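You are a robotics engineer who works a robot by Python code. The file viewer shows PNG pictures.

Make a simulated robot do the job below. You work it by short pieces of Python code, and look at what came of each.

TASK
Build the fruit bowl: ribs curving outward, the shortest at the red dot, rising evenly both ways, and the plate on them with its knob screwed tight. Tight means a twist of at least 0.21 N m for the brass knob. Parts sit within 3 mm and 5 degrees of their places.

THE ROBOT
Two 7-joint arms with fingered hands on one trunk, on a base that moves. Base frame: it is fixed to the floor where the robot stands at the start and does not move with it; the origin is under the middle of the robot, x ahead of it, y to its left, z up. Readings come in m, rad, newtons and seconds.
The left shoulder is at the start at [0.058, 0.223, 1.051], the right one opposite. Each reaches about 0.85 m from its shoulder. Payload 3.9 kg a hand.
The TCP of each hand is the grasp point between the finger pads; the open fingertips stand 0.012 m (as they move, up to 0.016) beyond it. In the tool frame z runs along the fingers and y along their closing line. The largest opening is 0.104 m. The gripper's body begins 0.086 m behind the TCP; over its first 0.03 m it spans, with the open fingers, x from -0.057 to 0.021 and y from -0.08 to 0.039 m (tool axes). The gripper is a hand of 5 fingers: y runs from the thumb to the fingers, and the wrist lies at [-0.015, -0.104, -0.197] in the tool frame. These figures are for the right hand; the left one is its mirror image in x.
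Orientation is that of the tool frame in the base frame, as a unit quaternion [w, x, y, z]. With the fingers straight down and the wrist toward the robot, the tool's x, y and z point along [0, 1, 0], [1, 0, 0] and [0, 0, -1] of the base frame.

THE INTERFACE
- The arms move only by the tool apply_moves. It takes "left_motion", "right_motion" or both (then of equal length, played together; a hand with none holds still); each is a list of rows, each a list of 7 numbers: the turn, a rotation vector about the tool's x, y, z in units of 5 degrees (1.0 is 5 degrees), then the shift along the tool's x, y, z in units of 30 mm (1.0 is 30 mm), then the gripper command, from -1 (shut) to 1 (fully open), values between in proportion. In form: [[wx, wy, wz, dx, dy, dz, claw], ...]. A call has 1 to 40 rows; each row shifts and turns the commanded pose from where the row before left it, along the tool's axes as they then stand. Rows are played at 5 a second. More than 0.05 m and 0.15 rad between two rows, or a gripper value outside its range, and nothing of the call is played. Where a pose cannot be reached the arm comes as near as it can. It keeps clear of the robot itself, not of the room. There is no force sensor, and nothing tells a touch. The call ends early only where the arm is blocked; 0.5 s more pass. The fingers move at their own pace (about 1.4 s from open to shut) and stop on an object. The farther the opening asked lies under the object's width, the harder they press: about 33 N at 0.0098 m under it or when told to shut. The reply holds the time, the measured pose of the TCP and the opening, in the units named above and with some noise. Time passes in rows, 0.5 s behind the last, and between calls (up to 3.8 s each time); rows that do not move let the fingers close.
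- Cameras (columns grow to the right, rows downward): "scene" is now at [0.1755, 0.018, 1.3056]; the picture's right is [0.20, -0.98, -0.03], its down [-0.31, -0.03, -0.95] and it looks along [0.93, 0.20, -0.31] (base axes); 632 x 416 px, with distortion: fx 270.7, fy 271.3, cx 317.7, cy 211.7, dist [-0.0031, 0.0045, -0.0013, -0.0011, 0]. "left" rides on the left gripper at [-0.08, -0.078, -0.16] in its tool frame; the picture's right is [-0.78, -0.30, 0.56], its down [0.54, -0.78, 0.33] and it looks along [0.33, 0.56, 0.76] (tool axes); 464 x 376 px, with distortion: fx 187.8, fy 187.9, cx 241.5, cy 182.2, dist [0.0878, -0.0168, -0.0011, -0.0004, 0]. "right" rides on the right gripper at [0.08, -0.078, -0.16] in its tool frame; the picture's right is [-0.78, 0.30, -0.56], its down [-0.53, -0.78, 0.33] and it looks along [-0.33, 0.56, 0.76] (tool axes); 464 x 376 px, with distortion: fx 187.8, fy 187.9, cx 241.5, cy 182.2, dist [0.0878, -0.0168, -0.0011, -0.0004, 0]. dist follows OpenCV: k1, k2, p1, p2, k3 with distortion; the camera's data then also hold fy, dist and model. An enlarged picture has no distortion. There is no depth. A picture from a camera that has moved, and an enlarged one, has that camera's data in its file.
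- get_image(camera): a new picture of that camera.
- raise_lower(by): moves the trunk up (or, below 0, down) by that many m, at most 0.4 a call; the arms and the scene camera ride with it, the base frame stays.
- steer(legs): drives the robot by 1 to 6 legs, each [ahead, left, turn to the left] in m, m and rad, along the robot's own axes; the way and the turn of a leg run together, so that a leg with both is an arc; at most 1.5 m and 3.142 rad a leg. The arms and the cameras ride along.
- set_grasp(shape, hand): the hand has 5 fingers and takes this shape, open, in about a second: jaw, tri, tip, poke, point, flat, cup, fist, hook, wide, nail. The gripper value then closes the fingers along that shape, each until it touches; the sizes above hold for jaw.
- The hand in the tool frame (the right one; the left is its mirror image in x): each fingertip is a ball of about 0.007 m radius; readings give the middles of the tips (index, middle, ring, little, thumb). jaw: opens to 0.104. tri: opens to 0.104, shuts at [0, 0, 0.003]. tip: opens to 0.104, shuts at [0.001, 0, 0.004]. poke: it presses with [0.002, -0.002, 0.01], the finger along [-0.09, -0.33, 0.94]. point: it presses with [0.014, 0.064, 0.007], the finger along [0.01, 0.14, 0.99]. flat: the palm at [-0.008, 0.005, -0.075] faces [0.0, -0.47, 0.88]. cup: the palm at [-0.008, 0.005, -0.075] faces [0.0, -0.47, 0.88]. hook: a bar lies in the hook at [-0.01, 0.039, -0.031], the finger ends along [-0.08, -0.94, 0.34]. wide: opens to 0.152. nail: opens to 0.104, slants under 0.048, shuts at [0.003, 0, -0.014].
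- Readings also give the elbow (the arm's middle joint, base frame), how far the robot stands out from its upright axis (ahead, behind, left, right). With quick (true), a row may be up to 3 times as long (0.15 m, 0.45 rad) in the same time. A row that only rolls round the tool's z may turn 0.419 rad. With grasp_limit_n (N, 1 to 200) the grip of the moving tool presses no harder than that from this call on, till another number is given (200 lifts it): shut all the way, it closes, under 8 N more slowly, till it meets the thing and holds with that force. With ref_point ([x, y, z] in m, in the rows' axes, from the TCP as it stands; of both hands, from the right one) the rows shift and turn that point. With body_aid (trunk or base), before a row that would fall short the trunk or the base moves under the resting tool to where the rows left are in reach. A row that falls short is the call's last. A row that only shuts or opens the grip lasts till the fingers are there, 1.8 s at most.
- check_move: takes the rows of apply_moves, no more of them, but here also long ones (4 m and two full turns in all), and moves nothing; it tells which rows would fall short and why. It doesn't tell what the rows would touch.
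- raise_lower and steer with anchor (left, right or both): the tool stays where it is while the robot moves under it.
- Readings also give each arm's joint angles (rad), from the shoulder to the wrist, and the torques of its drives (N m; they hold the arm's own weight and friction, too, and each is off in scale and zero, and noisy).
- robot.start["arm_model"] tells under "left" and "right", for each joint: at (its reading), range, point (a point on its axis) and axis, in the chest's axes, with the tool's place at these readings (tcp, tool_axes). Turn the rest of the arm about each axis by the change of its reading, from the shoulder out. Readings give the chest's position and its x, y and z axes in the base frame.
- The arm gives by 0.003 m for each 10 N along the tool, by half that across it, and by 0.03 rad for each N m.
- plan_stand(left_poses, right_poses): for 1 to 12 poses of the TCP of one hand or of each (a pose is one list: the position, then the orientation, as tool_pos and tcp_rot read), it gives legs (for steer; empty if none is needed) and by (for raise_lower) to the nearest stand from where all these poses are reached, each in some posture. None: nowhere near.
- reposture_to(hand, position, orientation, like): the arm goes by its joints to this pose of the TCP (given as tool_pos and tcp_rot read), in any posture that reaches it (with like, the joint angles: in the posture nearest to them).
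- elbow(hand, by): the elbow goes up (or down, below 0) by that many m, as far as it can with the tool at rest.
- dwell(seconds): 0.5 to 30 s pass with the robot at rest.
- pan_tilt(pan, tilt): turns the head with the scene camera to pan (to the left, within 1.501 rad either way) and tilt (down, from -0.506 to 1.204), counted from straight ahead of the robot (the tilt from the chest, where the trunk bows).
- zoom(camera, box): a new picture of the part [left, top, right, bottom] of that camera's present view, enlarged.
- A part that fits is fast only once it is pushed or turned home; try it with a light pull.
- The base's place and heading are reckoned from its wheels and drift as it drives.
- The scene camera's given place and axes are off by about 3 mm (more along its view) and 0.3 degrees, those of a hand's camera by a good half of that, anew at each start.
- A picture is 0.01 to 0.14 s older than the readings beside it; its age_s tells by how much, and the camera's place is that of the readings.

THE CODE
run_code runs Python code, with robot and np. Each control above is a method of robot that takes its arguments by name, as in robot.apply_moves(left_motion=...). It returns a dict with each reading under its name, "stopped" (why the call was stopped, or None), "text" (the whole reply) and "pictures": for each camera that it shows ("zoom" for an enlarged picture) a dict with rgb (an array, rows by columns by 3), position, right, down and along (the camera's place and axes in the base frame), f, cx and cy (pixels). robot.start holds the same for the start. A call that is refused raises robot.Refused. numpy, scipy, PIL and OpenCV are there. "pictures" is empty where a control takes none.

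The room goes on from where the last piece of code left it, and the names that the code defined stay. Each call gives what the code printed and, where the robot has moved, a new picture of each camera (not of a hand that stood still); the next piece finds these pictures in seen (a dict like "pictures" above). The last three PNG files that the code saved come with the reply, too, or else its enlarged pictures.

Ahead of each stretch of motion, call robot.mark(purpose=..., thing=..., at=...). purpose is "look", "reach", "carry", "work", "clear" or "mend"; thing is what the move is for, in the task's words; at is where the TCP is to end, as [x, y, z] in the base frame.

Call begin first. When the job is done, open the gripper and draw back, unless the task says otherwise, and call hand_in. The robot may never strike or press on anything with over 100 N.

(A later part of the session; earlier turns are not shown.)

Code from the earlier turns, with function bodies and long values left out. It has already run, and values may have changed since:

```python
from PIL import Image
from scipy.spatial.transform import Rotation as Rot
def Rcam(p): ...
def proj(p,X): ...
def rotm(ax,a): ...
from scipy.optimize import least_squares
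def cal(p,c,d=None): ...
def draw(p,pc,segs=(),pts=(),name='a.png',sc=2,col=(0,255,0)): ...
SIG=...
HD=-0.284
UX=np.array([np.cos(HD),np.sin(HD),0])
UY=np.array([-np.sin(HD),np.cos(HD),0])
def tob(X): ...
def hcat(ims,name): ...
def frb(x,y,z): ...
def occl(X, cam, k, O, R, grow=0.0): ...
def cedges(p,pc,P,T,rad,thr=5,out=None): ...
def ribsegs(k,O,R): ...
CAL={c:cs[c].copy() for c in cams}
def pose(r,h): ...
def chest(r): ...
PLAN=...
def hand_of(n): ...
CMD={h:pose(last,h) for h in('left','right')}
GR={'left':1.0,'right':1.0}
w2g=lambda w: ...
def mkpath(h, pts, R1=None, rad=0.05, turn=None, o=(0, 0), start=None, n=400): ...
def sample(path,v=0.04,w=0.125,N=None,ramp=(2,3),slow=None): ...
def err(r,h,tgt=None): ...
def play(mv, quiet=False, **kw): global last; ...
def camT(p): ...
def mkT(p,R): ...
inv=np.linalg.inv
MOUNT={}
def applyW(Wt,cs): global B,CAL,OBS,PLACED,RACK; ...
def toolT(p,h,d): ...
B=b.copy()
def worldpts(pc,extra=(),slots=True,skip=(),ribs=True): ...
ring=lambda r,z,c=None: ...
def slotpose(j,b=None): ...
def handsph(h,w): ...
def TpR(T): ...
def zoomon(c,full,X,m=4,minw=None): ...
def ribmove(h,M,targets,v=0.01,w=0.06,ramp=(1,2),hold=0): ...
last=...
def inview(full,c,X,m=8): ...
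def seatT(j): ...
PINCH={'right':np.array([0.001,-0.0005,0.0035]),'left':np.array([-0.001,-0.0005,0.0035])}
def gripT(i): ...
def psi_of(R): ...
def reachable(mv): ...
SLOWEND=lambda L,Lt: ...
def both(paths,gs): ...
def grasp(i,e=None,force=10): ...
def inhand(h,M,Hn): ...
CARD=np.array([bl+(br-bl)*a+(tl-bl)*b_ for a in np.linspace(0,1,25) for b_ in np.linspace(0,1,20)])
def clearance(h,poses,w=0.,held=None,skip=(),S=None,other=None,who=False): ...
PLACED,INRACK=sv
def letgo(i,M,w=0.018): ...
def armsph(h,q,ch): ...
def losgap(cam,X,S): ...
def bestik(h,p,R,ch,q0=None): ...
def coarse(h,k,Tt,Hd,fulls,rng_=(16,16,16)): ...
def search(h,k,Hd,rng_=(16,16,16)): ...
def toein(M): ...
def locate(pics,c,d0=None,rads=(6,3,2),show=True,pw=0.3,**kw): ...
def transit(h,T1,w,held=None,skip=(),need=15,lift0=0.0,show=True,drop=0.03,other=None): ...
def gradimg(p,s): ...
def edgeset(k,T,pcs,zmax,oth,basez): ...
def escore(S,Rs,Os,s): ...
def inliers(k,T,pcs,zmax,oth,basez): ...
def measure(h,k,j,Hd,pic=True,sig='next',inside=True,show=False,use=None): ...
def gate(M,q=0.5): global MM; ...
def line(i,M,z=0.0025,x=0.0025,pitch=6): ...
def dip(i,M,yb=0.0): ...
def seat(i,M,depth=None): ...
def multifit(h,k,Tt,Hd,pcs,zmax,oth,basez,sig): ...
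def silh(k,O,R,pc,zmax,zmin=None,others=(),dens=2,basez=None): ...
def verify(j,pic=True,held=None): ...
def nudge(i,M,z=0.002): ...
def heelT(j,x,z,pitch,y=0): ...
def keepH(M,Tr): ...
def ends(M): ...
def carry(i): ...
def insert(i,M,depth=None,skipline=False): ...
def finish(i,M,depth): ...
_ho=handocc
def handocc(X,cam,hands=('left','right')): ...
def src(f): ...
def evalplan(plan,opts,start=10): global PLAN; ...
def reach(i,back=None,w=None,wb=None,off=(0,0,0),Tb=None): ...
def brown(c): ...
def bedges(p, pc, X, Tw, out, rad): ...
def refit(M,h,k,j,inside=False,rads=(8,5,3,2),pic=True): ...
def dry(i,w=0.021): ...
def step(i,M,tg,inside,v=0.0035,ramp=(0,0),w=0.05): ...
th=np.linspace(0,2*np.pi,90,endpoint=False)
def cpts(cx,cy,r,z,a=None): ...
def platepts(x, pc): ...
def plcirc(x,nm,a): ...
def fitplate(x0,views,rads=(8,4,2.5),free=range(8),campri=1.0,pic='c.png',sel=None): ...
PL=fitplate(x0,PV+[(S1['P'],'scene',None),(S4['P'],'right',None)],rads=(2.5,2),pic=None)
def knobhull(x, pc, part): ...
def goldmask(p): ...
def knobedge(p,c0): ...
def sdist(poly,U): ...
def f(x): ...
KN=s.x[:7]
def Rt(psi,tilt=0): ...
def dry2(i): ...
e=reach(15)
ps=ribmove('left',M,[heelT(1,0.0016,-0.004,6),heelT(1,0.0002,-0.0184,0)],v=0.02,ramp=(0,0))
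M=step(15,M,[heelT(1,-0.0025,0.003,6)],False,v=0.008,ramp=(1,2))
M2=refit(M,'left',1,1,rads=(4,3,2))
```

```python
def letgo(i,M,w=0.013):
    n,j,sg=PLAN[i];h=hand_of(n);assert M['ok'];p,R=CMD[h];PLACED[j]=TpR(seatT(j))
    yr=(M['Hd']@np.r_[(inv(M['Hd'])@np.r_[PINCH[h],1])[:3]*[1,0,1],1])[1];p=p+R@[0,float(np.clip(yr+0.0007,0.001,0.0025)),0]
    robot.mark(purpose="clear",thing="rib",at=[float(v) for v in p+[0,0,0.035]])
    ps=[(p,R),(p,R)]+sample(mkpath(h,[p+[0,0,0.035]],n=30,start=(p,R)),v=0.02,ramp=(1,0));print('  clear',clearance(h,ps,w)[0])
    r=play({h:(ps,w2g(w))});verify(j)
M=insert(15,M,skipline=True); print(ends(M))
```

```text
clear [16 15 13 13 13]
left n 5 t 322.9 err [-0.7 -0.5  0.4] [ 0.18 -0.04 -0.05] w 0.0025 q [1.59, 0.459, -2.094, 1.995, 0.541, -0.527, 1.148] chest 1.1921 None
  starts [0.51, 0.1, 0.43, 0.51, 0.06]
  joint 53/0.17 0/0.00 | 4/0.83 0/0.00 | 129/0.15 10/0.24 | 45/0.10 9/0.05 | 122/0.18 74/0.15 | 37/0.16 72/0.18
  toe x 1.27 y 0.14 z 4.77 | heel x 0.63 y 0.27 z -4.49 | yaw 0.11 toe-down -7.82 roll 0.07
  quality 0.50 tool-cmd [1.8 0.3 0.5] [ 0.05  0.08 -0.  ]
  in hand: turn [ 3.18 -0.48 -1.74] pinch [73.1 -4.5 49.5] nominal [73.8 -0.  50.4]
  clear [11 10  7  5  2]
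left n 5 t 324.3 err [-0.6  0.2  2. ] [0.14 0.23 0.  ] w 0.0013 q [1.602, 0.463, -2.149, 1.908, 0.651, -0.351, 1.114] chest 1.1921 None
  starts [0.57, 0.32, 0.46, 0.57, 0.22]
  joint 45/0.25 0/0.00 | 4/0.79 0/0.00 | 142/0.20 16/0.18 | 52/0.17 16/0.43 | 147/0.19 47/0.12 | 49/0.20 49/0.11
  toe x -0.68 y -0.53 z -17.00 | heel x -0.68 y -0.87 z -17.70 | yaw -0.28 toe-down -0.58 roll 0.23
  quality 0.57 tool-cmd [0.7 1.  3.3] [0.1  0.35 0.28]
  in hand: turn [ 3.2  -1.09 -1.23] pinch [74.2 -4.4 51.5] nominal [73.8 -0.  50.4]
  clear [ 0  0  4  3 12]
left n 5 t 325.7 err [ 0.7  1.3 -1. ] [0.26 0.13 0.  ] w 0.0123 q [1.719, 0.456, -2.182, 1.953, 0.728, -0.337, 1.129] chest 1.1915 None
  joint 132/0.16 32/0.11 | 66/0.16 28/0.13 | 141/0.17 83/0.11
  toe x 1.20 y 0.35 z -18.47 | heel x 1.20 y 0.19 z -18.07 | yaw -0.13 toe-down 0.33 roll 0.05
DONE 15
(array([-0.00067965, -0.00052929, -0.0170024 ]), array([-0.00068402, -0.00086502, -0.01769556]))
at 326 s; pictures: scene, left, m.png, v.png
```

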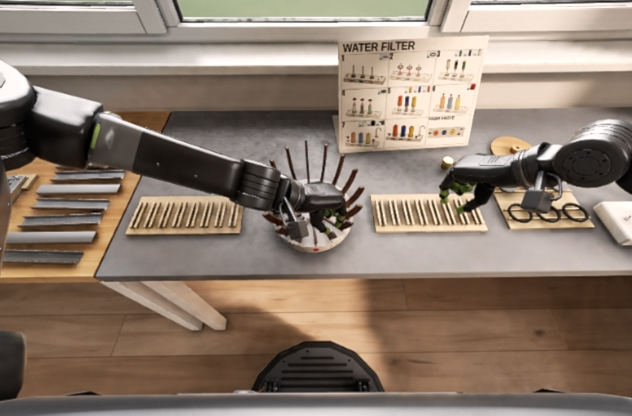

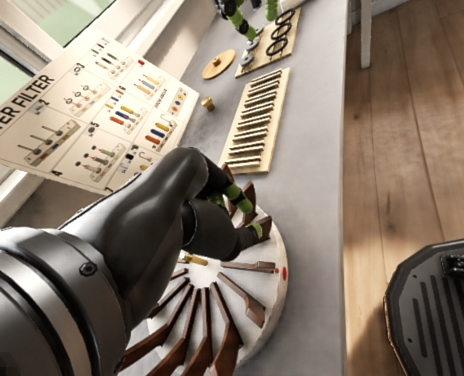

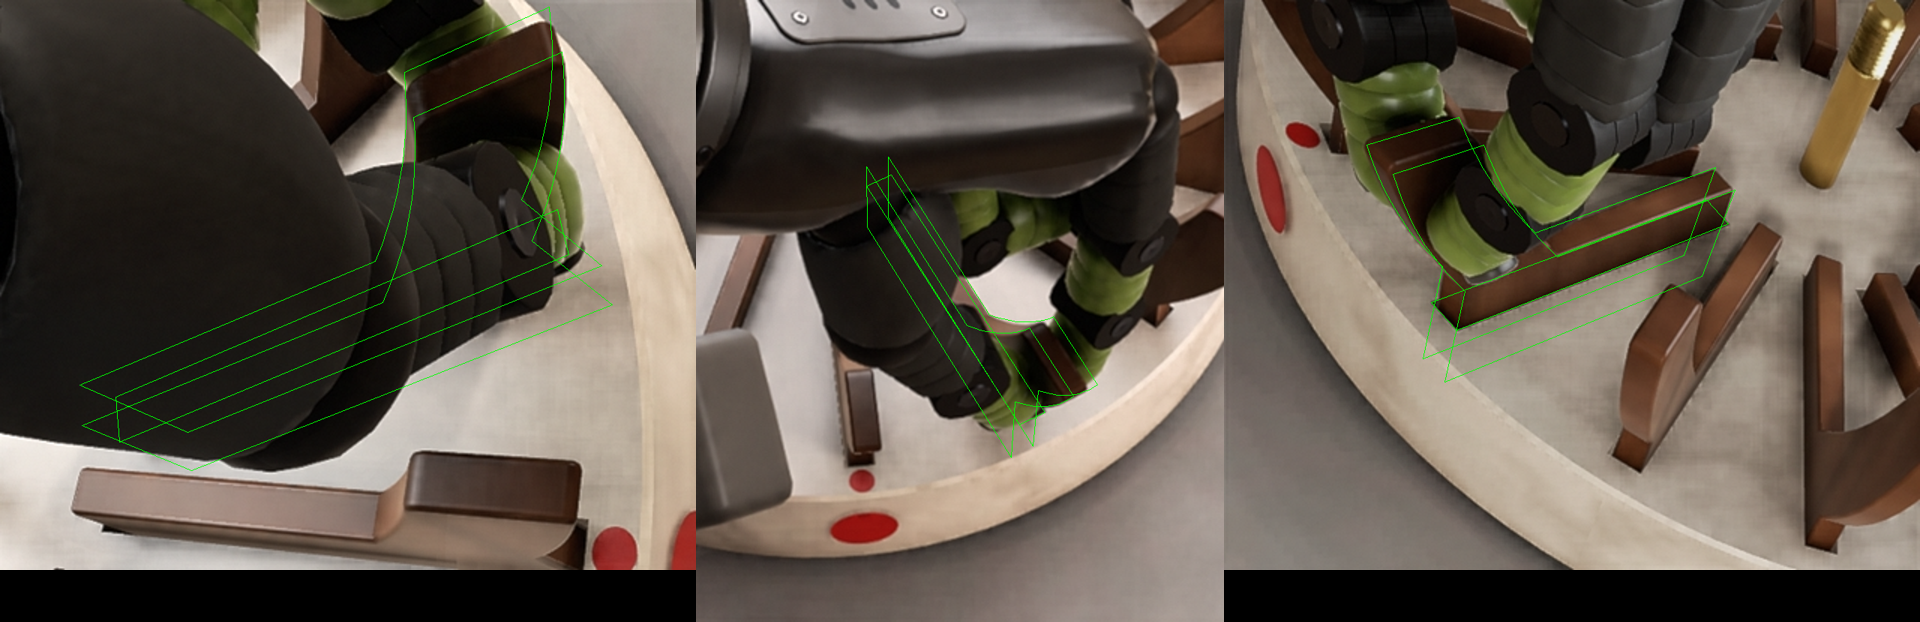

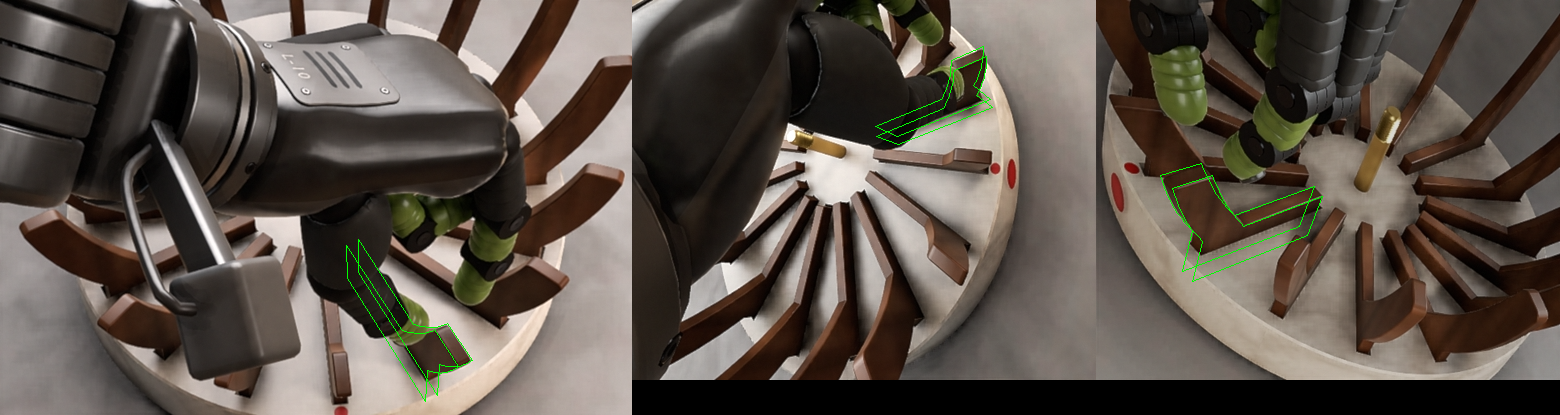

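```python
ch=chest(last);out=[]
print(psi_of(CMD['left'][1]),tob(CMD['left'][0]))
def campc(h,T):
    T=T@MOUNT[h];return dict(position=T[:3,3],right=T[:3,0],down=T[:3,1],along=T[:3,2],f=187.8,cx=241.5,cy=182.2)
for ps in(-45,-60,-75):
  for tl in(0,12,24):
    for tx in(0,12,24):
      for x_,y_ in((0.0,0.27),(0.05,0.27)):
        R=Rt(ps,tx)@rotm([0,1,0],np.radians(tl));p=frb(x_,y_,0.88);pc=campc('left',mkT(p,R));uv=proj(pc,np.array([frb(0,0,0.85),frb(0,0,0.91),frb(-.07,0,.81),frb(0.07,0,0.86)]))
        c=tob(pc['position']);d=np.hypot(*c[:2]);mg=bestik('left',p,R,ch,np.array(last['left_joint angles']))[0]
        if mg and mg>=0.25 and uv[:,1].min()>25: print(ps,tl,tx,x_,'cam',c.round(2),'el %.0f'%np.degrees(np.arctan2(c[2]-.85,d)),uv.round().astype(int).tolist(),mg)
```

```text
-58.440974415950514 [-0.0918 -0.0489  0.8772]
-45 0 24 0.0 cam [-0.15  0.31  0.99] el 23 [[344, 83], [328, 47], [406, 87], [303, 93]] 0.4
-60 0 12 0.0 cam [-0.12  0.32  1.02] el 26 [[291, 78], [273, 45], [340, 78], [255, 90]] 0.4
-60 0 24 0.0 cam [-0.14  0.35  0.99] el 21 [[304, 101], [288, 72], [353, 100], [271, 113]] 0.4
-60 0 24 0.05 cam [-0.09  0.35  0.99] el 22 [[331, 87], [316, 53], [389, 85], [292, 101]] 0.4
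-60 12 12 0.0 cam [-0.15  0.31  1.  ] el 24 [[291, 58], [266, 27], [348, 46], [257, 78]] 0.4
-60 12 24 0.0 cam [-0.16  0.33  0.98] el 19 [[310, 80], [287, 52], [367, 69], [277, 99]] 0.4
-60 24 24 0.0 cam [-0.18  0.3   0.95] el 16 [[313, 56], [281, 32], [378, 30], [282, 83]] 0.4
-75 0 0 0.0 cam [-0.1   0.32  1.04] el 29 [[240, 74], [218, 44], [285, 68], [207, 91]] 0.4
-75 0 12 0.0 cam [-0.11  0.36  1.02] el 25 [[257, 97], [238, 71], [299, 93], [227, 112]] 0.4
-75 0 12 0.05 cam [-0.06  0.36  1.02] el 25 [[280, 82], [262, 52], [326, 76], [246, 99]] 0.4
-75 0 24 0.0 cam [-0.11  0.38  0.99] el 20 [[273, 119], [256, 95], [313, 115], [244, 132]] 0.4
-75 0 24 0.05 cam [-0.06  0.38  0.99] el 21 [[294, 105], [278, 78], [339, 100], [262, 120]] 0.4
-75 12 0 0.0 cam [-0.13  0.32  1.02] el 26 [[237, 65], [208, 39], [284, 48], [208, 89]] 0.4
-75 12 12 0.0 cam [-0.14  0.34  1.  ] el 22 [[260, 86], [235, 63], [304, 72], [232, 107]] 0.4
-75 12 12 0.05 cam [-0.08  0.34  1.  ] el 23 [[281, 64], [256, 37], [332, 47], [248, 90]] 0.4
-75 12 24 0.0 cam [-0.14  0.36  0.98] el 18 [[280, 105], [258, 84], [324, 94], [253, 124]] 0.4
-75 12 24 0.05 cam [-0.09  0.36  0.98] el 19 [[301, 86], [278, 61], [351, 72], [269, 109]] 0.4
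-75 24 0 0.0 cam [-0.15  0.31  0.99] el 23 [[232, 56], [198, 38], [279, 27], [209, 87]] 0.4
-75 24 12 0.0 cam [-0.16  0.33  0.97] el 19 [[260, 73], [230, 55], [306, 48], [236, 100]] 0.4
-75 24 24 0.0 cam [-0.16  0.35  0.95] el 15 [[285, 90], [257, 71], [332, 68], [260, 114]] 0.4
-75 24 24 0.05 cam [-0.11  0.35  0.95] el 16 [[304, 65], [274, 43], [361, 36], [274, 95]] 0.4
at 326 s; pictures: none, as the robot has not moved
```

```python
PARKL=mkT(frb(0.03,0.27,0.885),Rt(-62,6)@rotm([0,1,0],np.radians(22)))
path=transit('left',PARKL,0.013,drop=0.0);mv={'left':(sample(path,slow=SLOWEND),w2g(0.03))};print(clearance('left',mv['left'][0],0.03));reachable(mv)
robot.mark(purpose="clear",thing="ribs",at=[float(v) for v in PARKL[:3,3]]);play(mv)
def bowlviews(use=('scene','left','right'),extra=(),pw=0.5):
    G=[];whole=np.vstack([ring(.125,B[2]+0.05)[::10],ring(.11,B[2])[::10]]);mid=np.vstack([ring(.04,B[2])[::20],ring(.02,B[2]+0.06)[::20]])
    for c in use:
        fl=robot.get_image(camera=c)['pictures'][c]
        if inview(fl,c,whole).sum()<10: continue
        ps_=[zoomon(c,fl,whole[inview(fl,c,whole,-20)],2),zoomon(c,fl,mid,4)];G.append([c,ps_,locate(ps_,c,pw=pw)])
    return G
G=bowlviews()
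hcat([draw(g[1][0],cal(g[1][0],g[0],g[2]),[s for j in PLACED for s in ribsegs(abs(j),*TpR(seatT(j)))[:1]],name=None,sc=1) for g in G],'a.png')
hcat([draw(g[1][1],cal(g[1][1],g[0],g[2]),[ring(.004,B[2]),ring(.004,B[2]+.047),ring(.004,B[2]+.032)],name=None,sc=1) for g in G],'b.png')
```

```text
arch 0.915 turn -4 clear [ 12  28  41  50  53  51  45  41  34  26  26  25  18  16  20  30  44  58
  69  80  91 100 103]
(array([22, 43, 48, 38, 24, 26, 18, 36, 60, 85, 96, 98, 98, 98]), array([], dtype=int64), 64)
left n 14 t 329.7 err [ 1.6 -0.6 -0.7] [ 0.1   0.22 -0.24] w 0.0289 q [1.857, 1.086, -2.321, 1.785, 1.662, -0.209, -0.614] chest 1.189 None
  scene n 674 med 0.18 [0.14 0.26 0.21] [-1.1 -0.6  4.7]
  left n 306 med 0.18 [ 0.21 -0.17  0.06] [0.4 0.8 2.2]
  right n 414 med 0.15 [-0.07 -0.1  -0.02] [1.8 1.2 1.2]
at 330 s; pictures: scene, left, a.png, b.png
```

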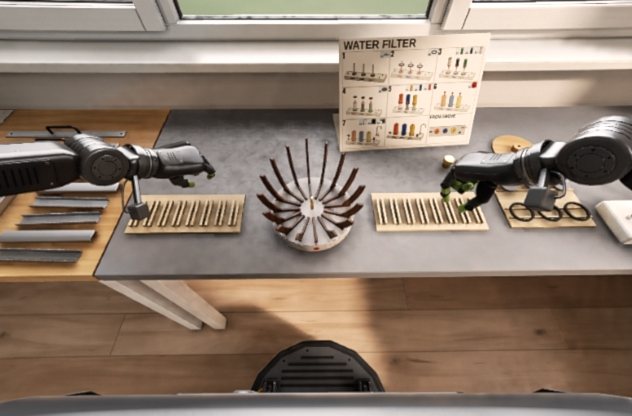

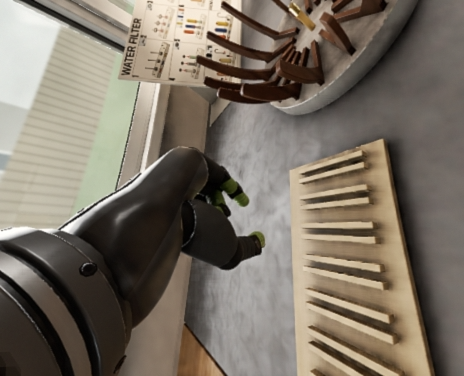

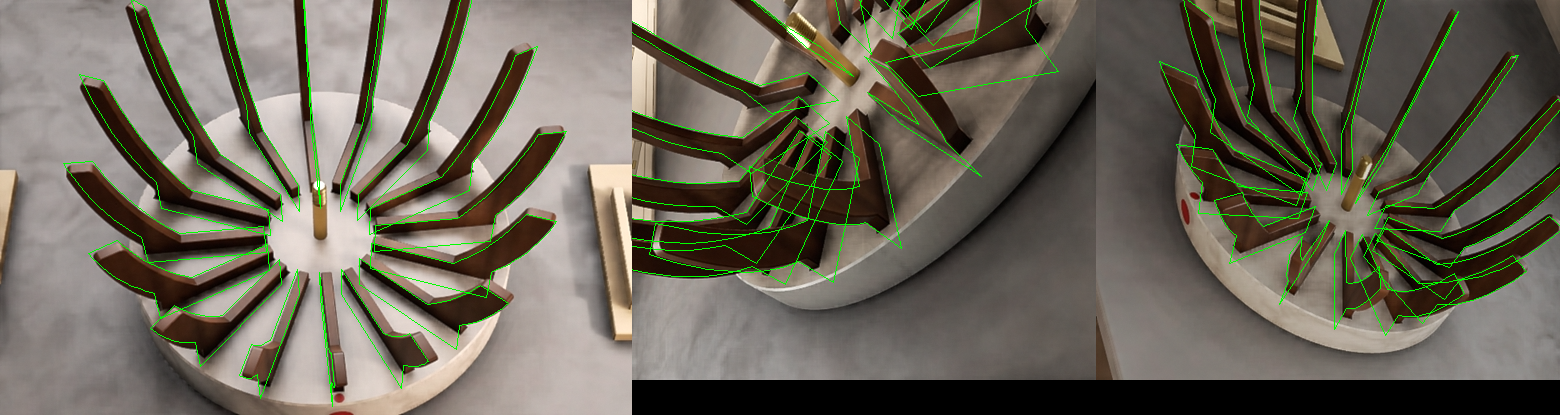

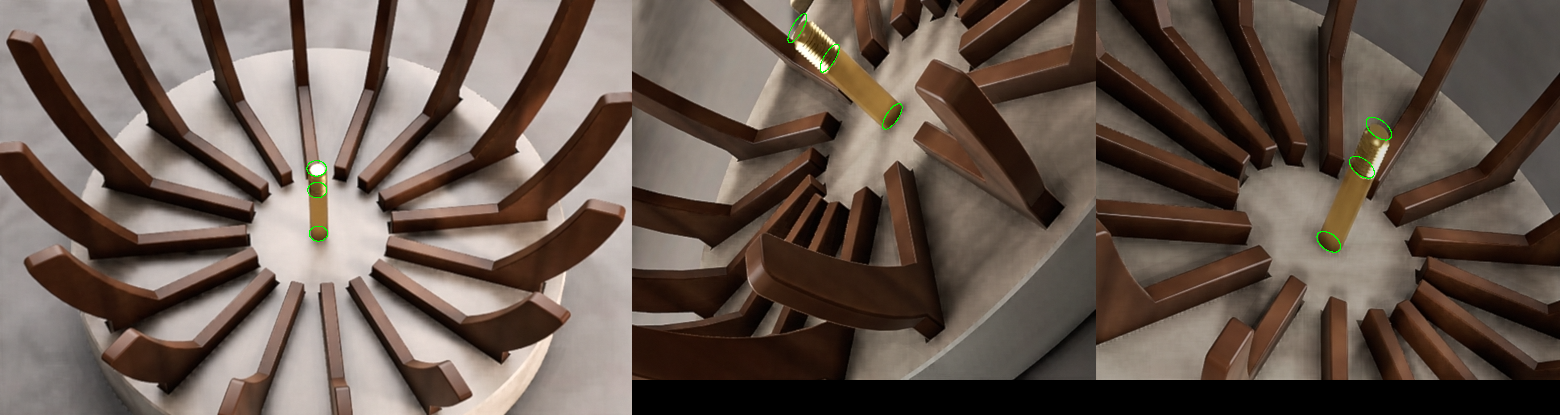

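```python
p=seen['left'];pc=campc('left',PARKL)
for k_ in('position','right','down','along'): print(k_,np.round(p[k_],3),pc[k_].round(3))
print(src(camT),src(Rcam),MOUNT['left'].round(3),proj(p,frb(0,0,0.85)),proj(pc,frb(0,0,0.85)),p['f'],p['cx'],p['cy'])
print(pose(last,'left')[1].round(2),PARKL[:3,:3].round(2))
```

```text
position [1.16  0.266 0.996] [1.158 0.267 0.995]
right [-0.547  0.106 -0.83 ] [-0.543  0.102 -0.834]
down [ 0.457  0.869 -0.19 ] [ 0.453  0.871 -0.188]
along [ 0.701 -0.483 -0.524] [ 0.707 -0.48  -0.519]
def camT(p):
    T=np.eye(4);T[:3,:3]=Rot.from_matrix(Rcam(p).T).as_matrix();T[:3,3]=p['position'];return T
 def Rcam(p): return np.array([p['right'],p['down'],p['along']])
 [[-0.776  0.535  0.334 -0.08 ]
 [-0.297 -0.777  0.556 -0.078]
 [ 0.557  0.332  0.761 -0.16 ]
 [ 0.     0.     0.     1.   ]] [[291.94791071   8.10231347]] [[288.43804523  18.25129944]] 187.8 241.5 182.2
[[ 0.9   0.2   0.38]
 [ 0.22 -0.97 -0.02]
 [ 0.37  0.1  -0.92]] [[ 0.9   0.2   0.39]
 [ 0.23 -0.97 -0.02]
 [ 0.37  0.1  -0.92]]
at 330 s; pictures: none, as the robot has not moved
```

```python
def baseT(r): x,y,a=r['robot x, y, heading'];return mkT([x,y,0],rotm([0,0,1],a))
robot.mark(purpose="reach",thing="plate",at=[float(PL[0]),float(PL[1]),0.799])
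b0=baseT(last);r=robot.steer(legs=[[0.0,-0.484*0.34,0.34]]);last=r;print(r['stopped'],r['robot x, y, heading'],r['clock'])
D=baseT(r)@inv(b0)
for h in CMD: CMD[h]=TpR(D@mkT(*CMD[h]));print(h,*err(r,h),tob(CMD[h][0]))
print(tob(baseT(r)[:3,3]),tob(chest(r)[0]))
```

```text
None [0.7195, -0.0872, 0.043] 331.6
left [-2.6  2.2  0.6] [ 0.01  0.29 -0.14] [-0.0562  0.2565  0.885 ]
right [-3.7  2.4  0. ] [ 0.15  0.07 -0.02] [ 0.0195 -0.3092  0.945 ]
[-0.452  -0.1759  0.    ] [-0.4728 -0.1813  1.1892]
at 332 s; pictures: scene, right, left
```

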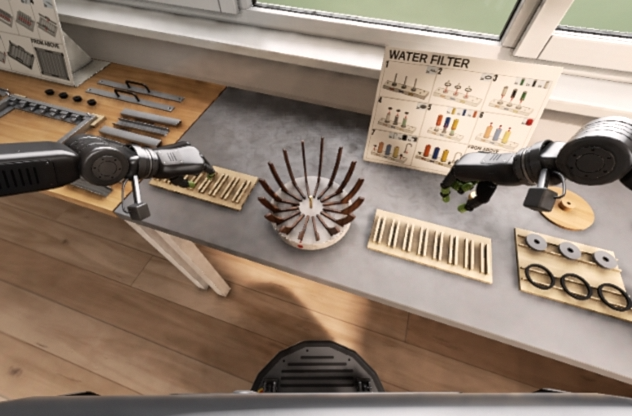

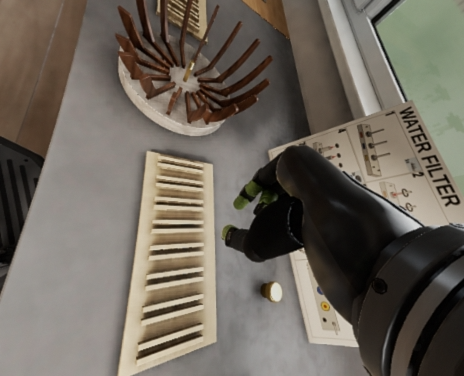

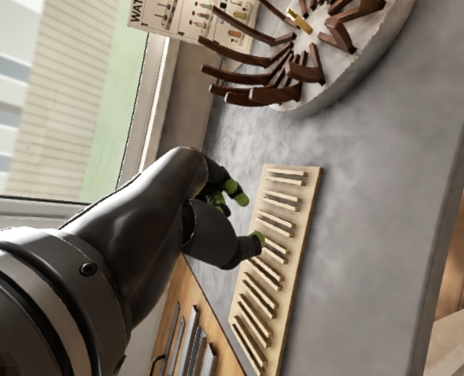

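```python
r=robot.get_image(camera='scene');print([k for k in r.keys()]);print(r['text'][:600])
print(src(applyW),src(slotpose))
fl={c:robot.get_image(camera=c)['pictures'][c] for c in('scene','left','right')}
for h in CMD: Tt=camT(fl[h])@inv(MOUNT[h]);print(h,((Tt[:3,3]-CMD[h][0])*1000).round(1))
whole=np.vstack([ring(.125,B[2]+0.05)[::10],ring(.11,B[2])[::10]])
ZZ={c:zoomon(c,fl[c],whole[inview(fl[c],c,whole,-20)],2) for c in fl}
hcat([draw(ZZ[c],cal(ZZ[c],c),[s for j in PLACED for s in ribsegs(abs(j),*TpR(seatT(j)))[:1]]+[ring(.004,B[2]),ring(.004,B[2]+.047)],name=None,sc=1) for c in ZZ],'a.png')
```

```text
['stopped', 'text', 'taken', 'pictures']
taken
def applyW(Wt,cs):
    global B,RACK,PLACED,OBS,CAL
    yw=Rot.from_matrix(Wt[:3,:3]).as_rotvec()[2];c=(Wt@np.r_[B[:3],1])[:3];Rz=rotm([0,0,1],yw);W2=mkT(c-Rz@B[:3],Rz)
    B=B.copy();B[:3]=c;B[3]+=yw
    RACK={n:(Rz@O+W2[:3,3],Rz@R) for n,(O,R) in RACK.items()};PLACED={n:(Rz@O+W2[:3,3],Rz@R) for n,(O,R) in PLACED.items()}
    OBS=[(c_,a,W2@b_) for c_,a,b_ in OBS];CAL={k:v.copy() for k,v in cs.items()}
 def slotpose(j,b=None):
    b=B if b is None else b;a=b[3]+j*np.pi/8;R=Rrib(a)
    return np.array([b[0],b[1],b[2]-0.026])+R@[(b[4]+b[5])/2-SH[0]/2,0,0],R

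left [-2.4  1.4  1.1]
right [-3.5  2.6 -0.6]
at 332 s; pictures: a.png
```

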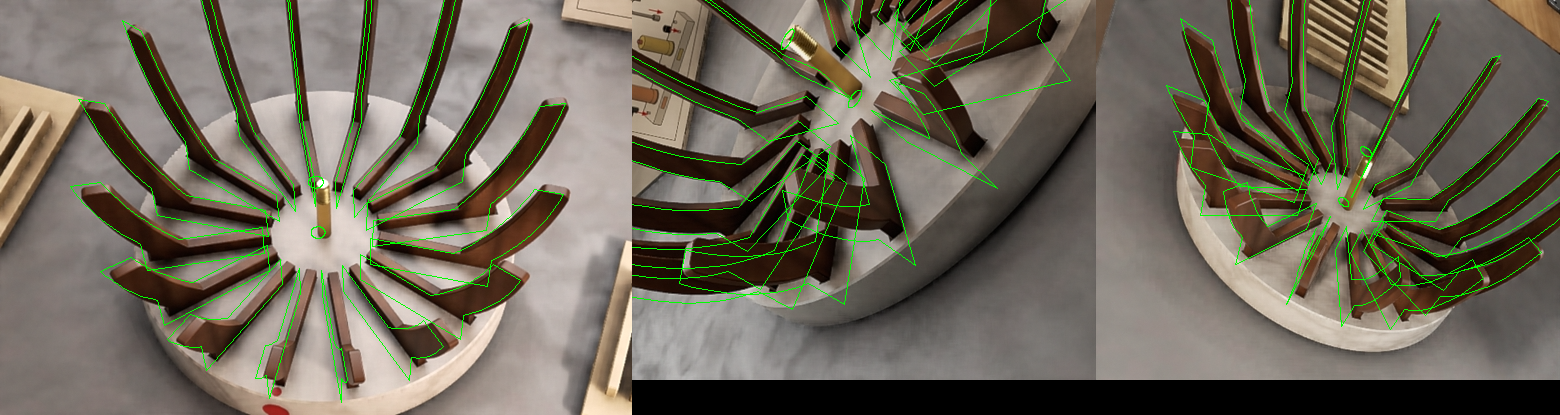

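```python
def moveworld(W):
    global B,PLACED,CARD,PL,KN,HD,UX,UY
    Rz=W[:3,:3];yw=Rot.from_matrix(Rz).as_rotvec()[2];f=lambda X:X@Rz.T+W[:3,3]
    B=B.copy();B[:3]=f(B[:3]);B[3]+=yw;PLACED={n:(f(O),Rz@R) for n,(O,R) in PLACED.items()};CARD=f(CARD)
    PL=PL.copy();PL[:3]=f(PL[:3]);KN=KN.copy();KN[:3]=f(KN[:3]);HD+=yw;UX=Rz@UX;UY=Rz@UY
def findbowl(Z,rads=(9,5,3,2)):
    c0=mkT(B[:3],np.eye(3));Wof=lambda x:c0@mkT([x[0],x[1],0],rotm([0,0,1],x[2]))@inv(c0);x=np.r_[np.zeros(3),np.concatenate([CAL[c] for c in Z])];W_={}
    for c,p in Z.items():
        pc=cal(p,c);P,T=worldpts(pc);uv=proj(pc,P);H_,Wd=p['rgb'].shape[:2];ok=(uv[:,0]>0)&(uv[:,0]<Wd)&(uv[:,1]>0)&(uv[:,1]<H_)&~handocc(P,pc['position']);W_[c]=(P[ok],T[ok])
    for rad in rads:
        E={};W=Wof(x)
        for i,(c,p) in enumerate(Z.items()):
            P,T=W_[c];uv,n,ok=cedges(p,cal(p,c,x[3+6*i:9+6*i]),P@W[:3,:3].T+W[:3,3],T@W[:3,:3].T,rad);E[c]=(P[ok],uv[ok],n[ok])
        def f(x):
            W=Wof(x);return np.concatenate([((proj(cal(Z[c],c,x[3+6*i:9+6*i]),P@W[:3,:3].T+W[:3,3])-uv)*n).sum(1) for i,(c,(P,uv,n)) in enumerate(E.items())]+[(20 if rad>4 else 3)*(x[3+6*i:9+6*i]-CAL[c])/SIG[c] for i,c in enumerate(Z)])
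        s=least_squares(f,x,loss='cauchy' if rad<=4 else 'soft_l1',f_scale=0.15*rad,x_scale=1e-3);x=s.x;print(rad,(x[:2]*1000).round(1),np.degrees(x[2]).round(2),'med %.2f'%np.median(np.abs(s.fun)))
    print([(c,np.degrees((x[3+6*i:9+6*i]-CAL[c])[:3]).round(2).tolist(),((x[3+6*i:9+6*i]-CAL[c])[3:]*1000).round(1).tolist()) for i,c in enumerate(Z)]);return Wof(x)
W=findbowl(ZZ,rads=(10,8,5,3,2));moveworld(W)
for h in CMD: CMD[h]=(CMD[h][0]+[-0.003,0.002,0],CMD[h][1])
Zp=robot.zoom(camera='scene',box=[514,172,619,241])['pictures']['zoom'];Zk=zoomon('right',fl['right'],KN[None,:3],4)
hcat([draw(ZZ[c],cal(ZZ[c],c),[s for j in PLACED for s in ribsegs(abs(j),*TpR(seatT(j)))[:1]]+[ring(.004,B[2]),ring(.004,B[2]+.047)],name=None,sc=1) for c in ZZ],'a.png')
kr=lambda K:[ring(K[4],K[2]+K[3]-.001,K),ring(K[4],K[2]+K[3]-K[5],K),ring(K[6],K[2],K)]
hcat([draw(Zp,cal(Zp,'scene'),[plcirc(PL,nm,np.linspace(0,2*np.pi,60))[0] for nm in('top','hubtop','hole')],name=None,sc=1),draw(Zk,cal(Zk,'right'),kr(KN),name=None,sc=1)],'b.png')
```

```text
10 [-0.2 -3.4] -0.36 med 0.65
8 [ 0.2 -3.6] -0.29 med 0.32
5 [ 0.4 -3.5] -0.29 med 0.22
3 [ 0.5 -3. ] -0.27 med 0.14
2 [ 0.5 -3.2] -0.27 med 0.13
[('scene', [0.02, -0.01, -0.0], [0.1, -0.1, -0.5]), ('left', [0.01, -0.0, 0.0], [-0.0, 1.0, 1.6]), ('right', [0.17, 0.0, -0.01], [-0.1, 1.1, 0.1])]
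at 332 s; pictures: a.png, b.png
```

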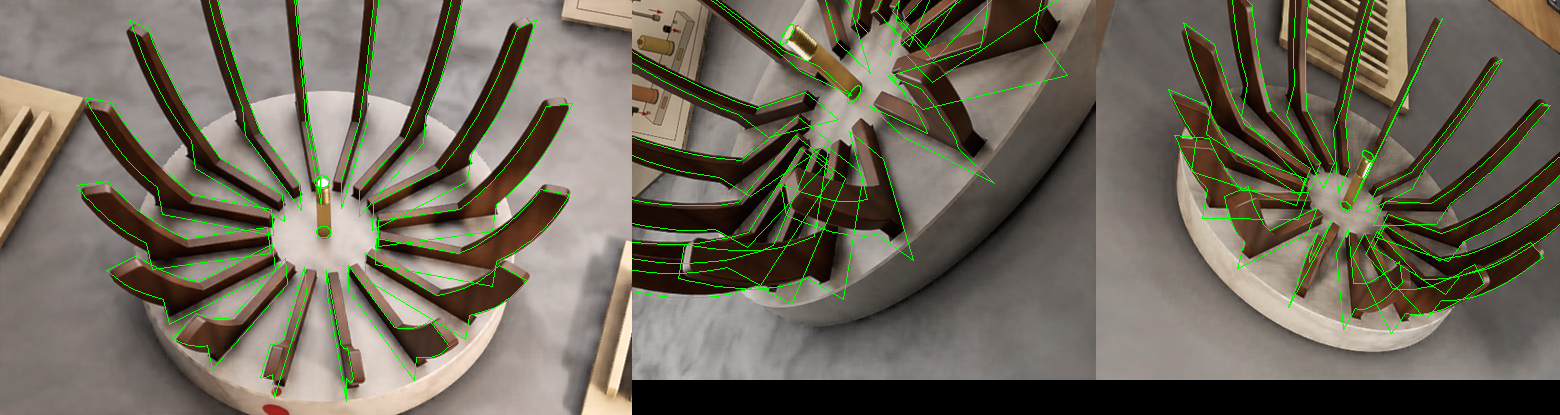

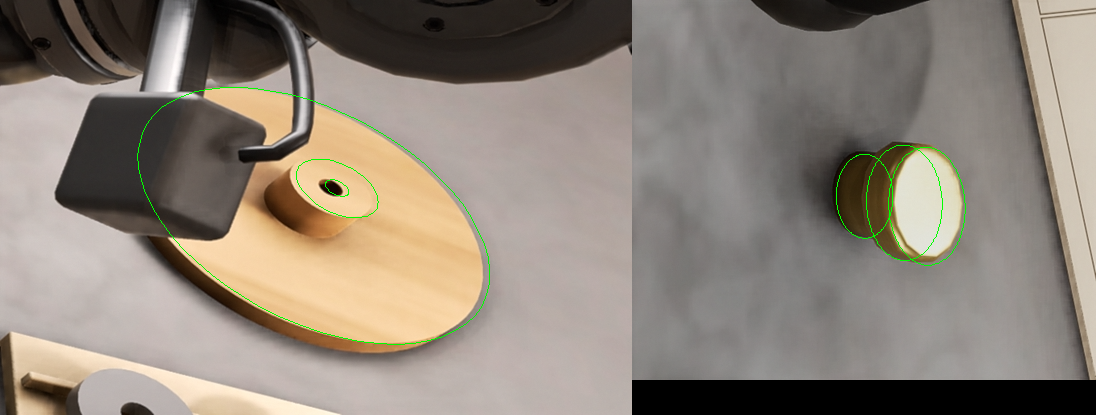

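```python
r=robot.set_grasp(shape='tri',hand='right');last=r;GR['right']=1.0
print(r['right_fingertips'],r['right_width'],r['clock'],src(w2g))
for h in CMD: print(h,*err(r,h))
p=robot.get_image(camera='right')['pictures']['right'];q=robot.zoom(camera='scene',box=[400,120,560,225])['pictures']['zoom'];hcat([Image.fromarray(p['rgb']),Image.fromarray(q['rgb'])],'a.png')
```

```text
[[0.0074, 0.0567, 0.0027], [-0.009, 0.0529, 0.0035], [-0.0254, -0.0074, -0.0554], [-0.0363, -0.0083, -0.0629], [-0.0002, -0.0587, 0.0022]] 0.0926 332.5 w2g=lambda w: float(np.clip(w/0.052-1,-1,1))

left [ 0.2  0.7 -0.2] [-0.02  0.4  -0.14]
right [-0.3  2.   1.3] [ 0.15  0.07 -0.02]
at 333 s; pictures: scene, right, a.png
```

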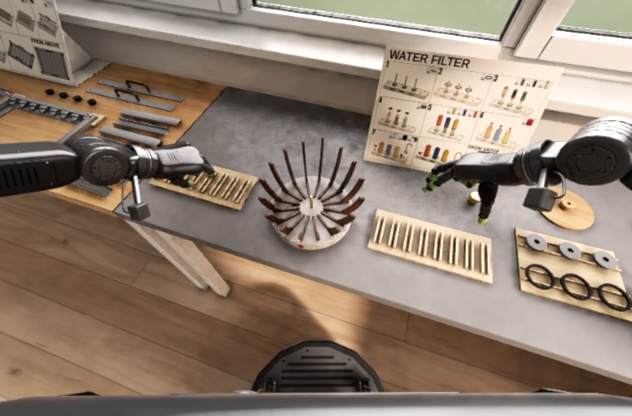

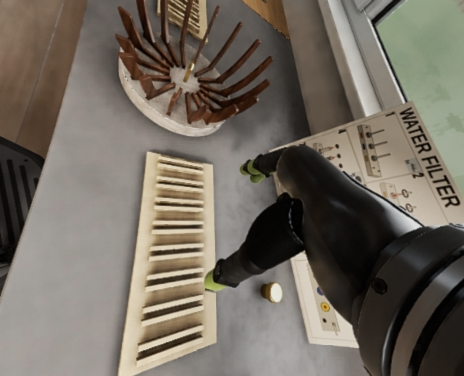

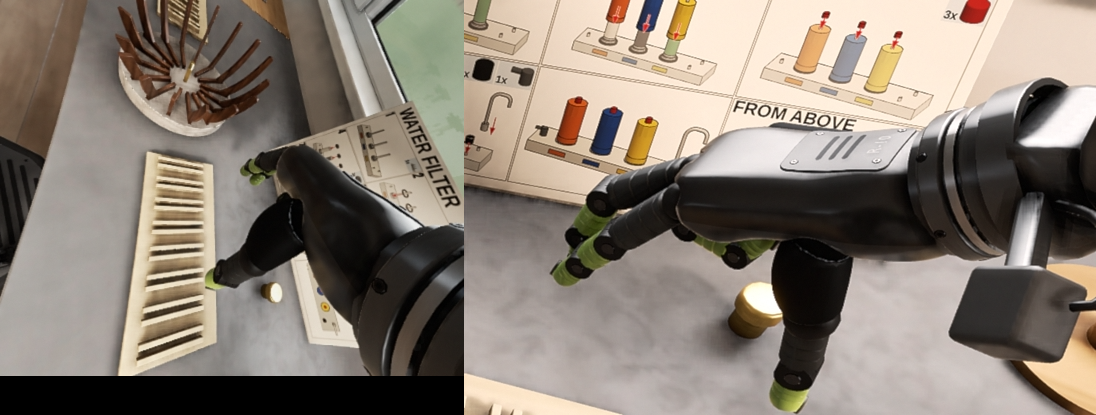

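```python
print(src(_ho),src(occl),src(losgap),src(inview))
SHAPE={'left':'tip','right':'tri'};_hs_tip=handsph
def handsph(h,w):
    if SHAPE[h]=='tip': return _hs_tip(h,w)
    S=[];u=w/2
    def ch(pts,n=3):
        for a,b_ in zip(pts[:-1],pts[1:]):
            for t in np.linspace(0,1,n+1): S.append(np.array(a)*(1-t)+np.array(b_)*t)
    for x_ in(0.008,-0.009): ch([(x_,u+.007,.004,.0075),(x_,u+.015,-.009,.0085),(x_,.026+.6*u,-.030,.0095),(x_,.027,-.066,.012)])
    for x_,dz in((-.026,-.005),(-.041,-.015)): ch([(x_,-.004,-.049+dz,.008),(x_,.008,-.034+dz,.0085),(x_,.032,-.037+dz,.0095),(x_,.027,-.07+dz,.012)])
    ch([(0,-u-.007,.003,.008),(0,-u-.022,-.009,.010),(0,-.036-.4*u,-.045,.013),(-.003,-.035,-.085,.02)])
    for x_ in(0,-.018,-.036): ch([(x_,.015,-.078,.02),(x_*.6-.006,-.045,-.12,.028)])
    ch([(-.015,-.055,-.133,.036),(-.015,-.075,-.158,.04),(-.015,-.104,-.197,.055)],2);ch([(.08,-.078,-.16,.03),(.088,-.088,-.178,.03),(.02,-.1,-.19,.015)],2)
    return np.array(S)
ch=chest(last);print([(ps,bestik('right',np.r_[PL[:2],0.798],Rt(ps),ch)[0]) for ps in(-20,0,10,20,30,40)],[(ps,bestik('right',np.r_[B[:2],0.84],Rt(ps),ch)[0]) for ps in(-100,-80,-60,-40,0,60,90,130,150,170,190)])
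for ps,tx,tl in((-43,18,0),(-50,12,0),(-50,20,4),(-55,15,5),(-45,10,5)):
    R=Rt(ps,tx)@rotm([0,1,0],np.radians(tl));p=CMD['left'][0];pc=campc('left',mkT(p,R));c=tob(pc['position'])
    print(ps,tx,tl,'cam',c.round(2),proj(pc,np.array([frb(0,0,0.85),frb(0,0,0.91),frb(-.07,0,.81),frb(0.07,0,0.86)])).round().astype(int).tolist(),bestik('left',p,R,ch,np.array(last['left_joint angles']))[0],'turn %.0f'%np.degrees(Rot.from_matrix(CMD['left'][1].T@R).magnitude()))
```

```text
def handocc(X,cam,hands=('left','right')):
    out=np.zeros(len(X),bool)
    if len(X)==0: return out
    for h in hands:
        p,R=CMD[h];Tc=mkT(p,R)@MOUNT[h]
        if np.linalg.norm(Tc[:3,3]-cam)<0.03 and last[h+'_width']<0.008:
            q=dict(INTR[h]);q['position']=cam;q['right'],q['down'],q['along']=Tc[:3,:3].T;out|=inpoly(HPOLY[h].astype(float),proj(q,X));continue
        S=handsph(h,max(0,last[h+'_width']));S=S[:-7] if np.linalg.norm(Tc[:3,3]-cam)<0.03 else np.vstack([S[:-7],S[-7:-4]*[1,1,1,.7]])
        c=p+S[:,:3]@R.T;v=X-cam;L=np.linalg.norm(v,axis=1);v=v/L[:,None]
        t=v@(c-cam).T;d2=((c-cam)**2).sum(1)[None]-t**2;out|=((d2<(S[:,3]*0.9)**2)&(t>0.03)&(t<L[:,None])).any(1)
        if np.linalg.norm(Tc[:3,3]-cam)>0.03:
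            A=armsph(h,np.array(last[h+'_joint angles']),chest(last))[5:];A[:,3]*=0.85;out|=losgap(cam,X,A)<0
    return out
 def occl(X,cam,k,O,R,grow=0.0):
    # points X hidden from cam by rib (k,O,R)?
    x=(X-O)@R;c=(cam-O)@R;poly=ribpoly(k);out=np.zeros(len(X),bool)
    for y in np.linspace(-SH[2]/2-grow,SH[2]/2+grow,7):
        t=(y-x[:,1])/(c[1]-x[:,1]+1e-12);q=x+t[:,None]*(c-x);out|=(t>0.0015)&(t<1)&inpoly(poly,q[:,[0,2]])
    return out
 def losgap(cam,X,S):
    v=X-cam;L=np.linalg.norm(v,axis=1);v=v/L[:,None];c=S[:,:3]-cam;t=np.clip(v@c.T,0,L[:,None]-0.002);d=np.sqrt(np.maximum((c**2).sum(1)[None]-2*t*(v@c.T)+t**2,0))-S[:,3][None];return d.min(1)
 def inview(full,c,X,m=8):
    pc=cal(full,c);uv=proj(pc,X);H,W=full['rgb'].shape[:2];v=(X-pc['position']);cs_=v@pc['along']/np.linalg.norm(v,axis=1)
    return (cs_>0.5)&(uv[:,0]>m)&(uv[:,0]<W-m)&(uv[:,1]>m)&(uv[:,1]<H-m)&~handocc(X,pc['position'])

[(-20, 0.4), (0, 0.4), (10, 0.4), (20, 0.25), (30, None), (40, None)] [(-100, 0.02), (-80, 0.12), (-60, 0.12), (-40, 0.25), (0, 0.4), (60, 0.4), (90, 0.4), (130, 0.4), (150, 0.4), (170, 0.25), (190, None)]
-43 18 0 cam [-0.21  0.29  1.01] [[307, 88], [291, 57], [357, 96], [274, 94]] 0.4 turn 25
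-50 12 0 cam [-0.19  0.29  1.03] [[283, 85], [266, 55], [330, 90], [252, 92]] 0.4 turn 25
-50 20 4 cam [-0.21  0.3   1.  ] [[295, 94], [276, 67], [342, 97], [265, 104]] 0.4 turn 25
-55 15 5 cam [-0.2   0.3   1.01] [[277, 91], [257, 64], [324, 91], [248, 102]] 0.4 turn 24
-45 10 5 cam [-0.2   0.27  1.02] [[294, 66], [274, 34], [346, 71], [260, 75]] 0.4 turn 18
at 333 s; pictures: none, as the robot has not moved
```

```python
TRI=np.array([-0.0005,0.0005,0.0035])
RP_=Rt(8);pg=np.r_[PL[:2],0.7965]-RP_@TRI;ph=pg+[0,0,0.04]
paths={'right':mkpath('right',[ph+[0,0,0.06],ph],RP_,rad=0.08,o=(0,0.03)),'left':mkpath('left',[CMD['left'][0]+[0,0,0.004]],Rt(-50,18)@rotm([0,1,0],np.radians(4)))}
mv=both(paths,{'right':w2g(0.052),'left':GR['left']});print(clearance('right',mv['right'][0],0.08),clearance('left',mv['left'][0],0.03));reachable(mv)
robot.mark(purpose="reach",thing="plate",at=[float(v) for v in pg]);r=play(mv);print(r['right_fingertips'])
fl=robot.get_image(camera='right')['pictures']['right'];Za=zoomon('right',fl,plcirc(PL,'top',th)[0],4);Zb=zoomon('right',fl,np.vstack([plcirc(PL,'hubbot',th)[0],plcirc(PL,'hubtop',th)[0]]),6)
fs=robot.get_image(camera='scene')['pictures']['scene'];Zc=zoomon('scene',fs,plcirc(PL,'top',th)[0],4)
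hcat([draw(p,cal(p,c),[plcirc(PL,nm,np.linspace(0,2*np.pi,60))[0] for nm in('top','hubtop','hole')],name=None,sc=1) for p,c in((Za,'right'),(Zb,'right'),(Zc,'scene'))],'b.png')
```

```text
(array([140, 161, 197, 186, 167, 147, 128, 109,  93,  84,  88,  96,  98,
        98,  98,  97]), array([], dtype=int64), 20) (array([ 95,  96,  97,  98,  99, 100, 101, 102, 102, 103, 103, 104, 104,
       105, 105, 105]), array([], dtype=int64), 63)
right n 16 t 337.1 err [0.3 2.2 0.5] [ 0.16 -0.01  0.11] w 0.0514 q [1.45, 1.201, -1.986, 0.803, 2.267, -0.538, -0.504] chest 1.1879 None
left n 16 t 337.1 err [ 0.3  1.7 -1. ] [-0.1   0.6  -0.21] w 0.0289 q [1.347, 1.098, -1.66, 1.4, 2.539, -0.784, -1.501] chest 1.1879 None
[[0.0091, 0.0323, 0.0036], [-0.0089, 0.0325, 0.0041], [-0.0254, -0.0074, -0.0554], [-0.0363, -0.0083, -0.0629], [0.0001, -0.0343, 0.0028]]
at 337 s; pictures: scene, right, left, b.png
```

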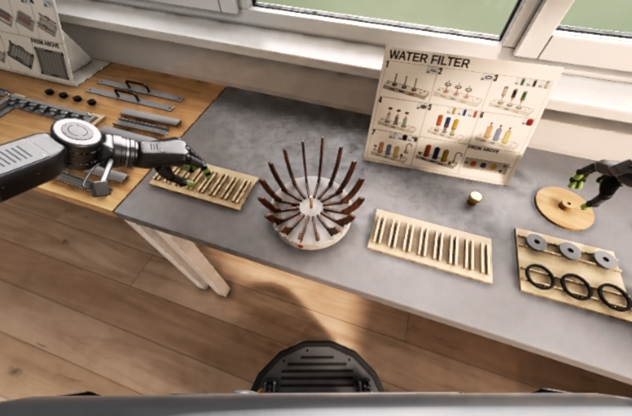

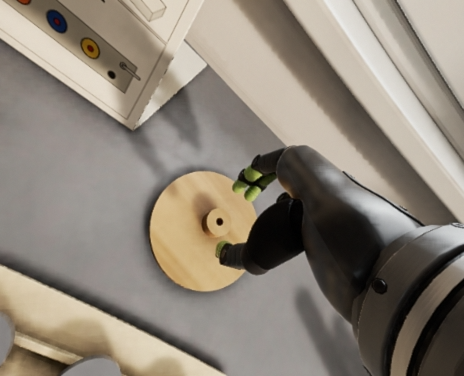

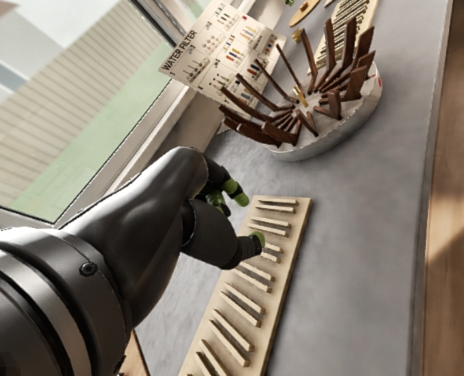

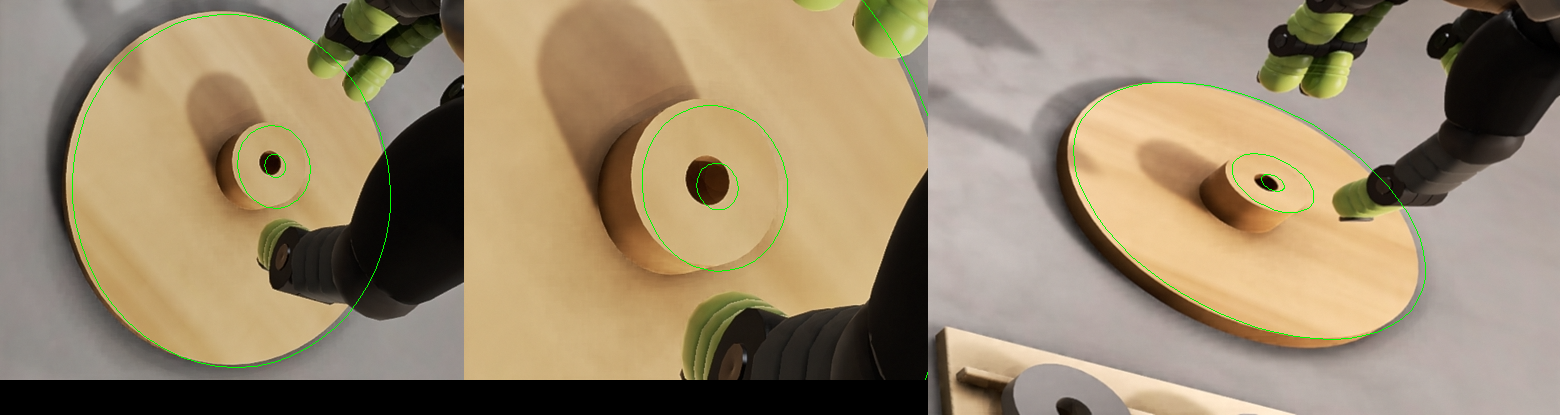

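```python
x0=PL.copy();x0[3:]=[0.070,0.008,0.016,0.016,0.0045]
sel=lambda i,nm,P,pc:~handocc(P,pc['position'])&(nm!='bot')
P1=fitplate(x0,[(Za,'right',None),(Zb,'right',None)],rads=(12,8,4,2),free=[0,1,2],campri=30,pic=None,sel=sel)
P2=fitplate(P1,[(Za,'right',None),(Zb,'right',None),(Zc,'scene',None)],rads=(6,4,2),free=[0,1,2],campri=10,pic='c.png',sel=sel)
Tt=toolT(Za,'right',CAL['right']);print('tool by camera - cmd',((Tt[:3,3]-CMD['right'][0])*1000).round(1),((P1-PL)[:3]*1000).round(1),((P2-PL)[:3]*1000).round(1));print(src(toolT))
```

```text
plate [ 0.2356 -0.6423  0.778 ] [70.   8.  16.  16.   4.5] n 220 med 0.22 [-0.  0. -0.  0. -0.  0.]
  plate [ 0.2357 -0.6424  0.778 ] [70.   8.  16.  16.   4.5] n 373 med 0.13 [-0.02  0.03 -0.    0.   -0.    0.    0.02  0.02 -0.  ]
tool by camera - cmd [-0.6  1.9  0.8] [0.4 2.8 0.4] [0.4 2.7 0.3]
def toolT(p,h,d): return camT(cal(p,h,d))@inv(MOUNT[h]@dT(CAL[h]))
at 337 s; pictures: c.png
```

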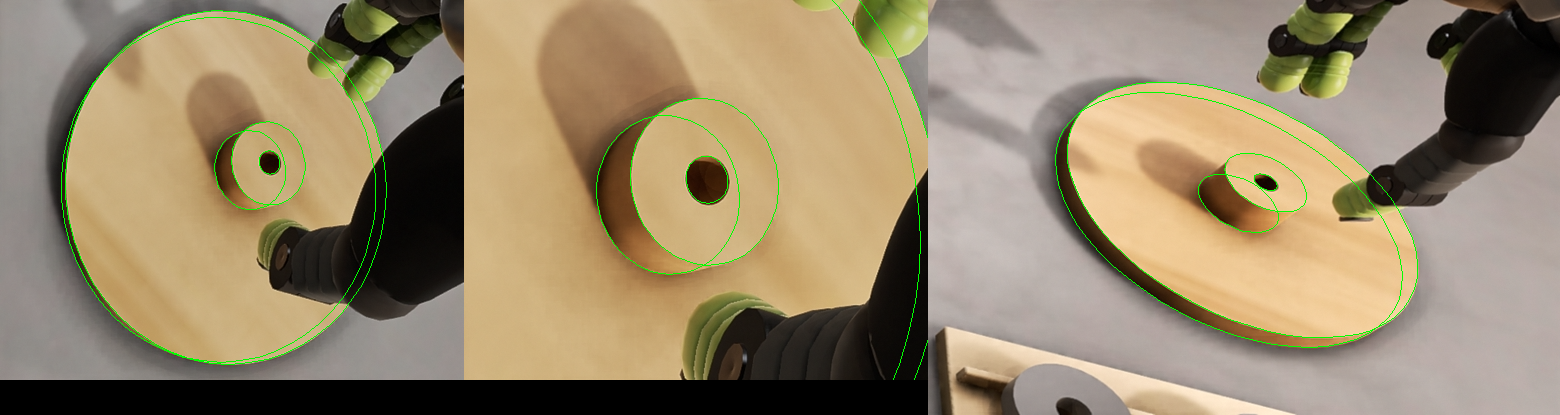

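```python
PL=P2.copy();tg=np.r_[PL[:2],PL[2]+0.008+0.0102]-RP_@TRI;pc_=CMD['right'][0]+tg-Tt[:3,3];print(tob(tg))
ps=sample(mkpath('right',[pc_],n=30),v=0.016,ramp=(1,2));mv={'right':(ps+[ps[-1]],[w2g(0.052)]*len(ps)+[-1])};reachable(mv)
r=play(mv,grasp_limit_n=20);print(r['right_fingertips'])
fl=robot.get_image(camera='right')['pictures']['right'];Za=zoomon('right',fl,plcirc(PL,'top',th)[0],4);Zb=zoomon('right',fl,np.vstack([plcirc(PL,'hubbot',th)[0],plcirc(PL,'hubtop',th)[0]]),12)
fs=robot.get_image(camera='scene')['pictures']['scene'];Zc=zoomon('scene',fs,plcirc(PL,'top',th)[0],4)
P3=fitplate(PL,[(Za,'right',None),(Zb,'right',None),(Zc,'scene',None)],rads=(8,4,2),free=[0,1,2],campri=10,pic='c.png',sel=sel)
Tt=toolT(Za,'right',CAL['right']);print('plate bottom centre in tool',((inv(Tt)@np.r_[P3[:3],1])[:3]*1000).round(1))
```

```text
[ 0.2351 -0.642   0.7997]
right n 6 t 339.3 err [-1.5  2.   1.2] [ 0.24 -0.1   0.11] w 0.0344 q [1.276, 1.136, -1.88, 0.696, 2.388, -0.503, -0.628] chest 1.1879 None
[[0.0092, 0.0235, 0.004], [-0.0096, 0.0234, 0.0037], [-0.0254, -0.0074, -0.0554], [-0.0363, -0.0083, -0.0629], [0.0001, -0.0258, 0.0025]]
  plate [ 0.2371 -0.6435  0.7771] [70.   8.  16.  16.   4.5] n 370 med 0.17 [-0.03  0.   -0.    0.   -0.03  0.    0.05  0.04  0.  ]
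plate bottom centre in tool [-1.1  2.1 21.8]
at 339 s; pictures: scene, right, c.png
```

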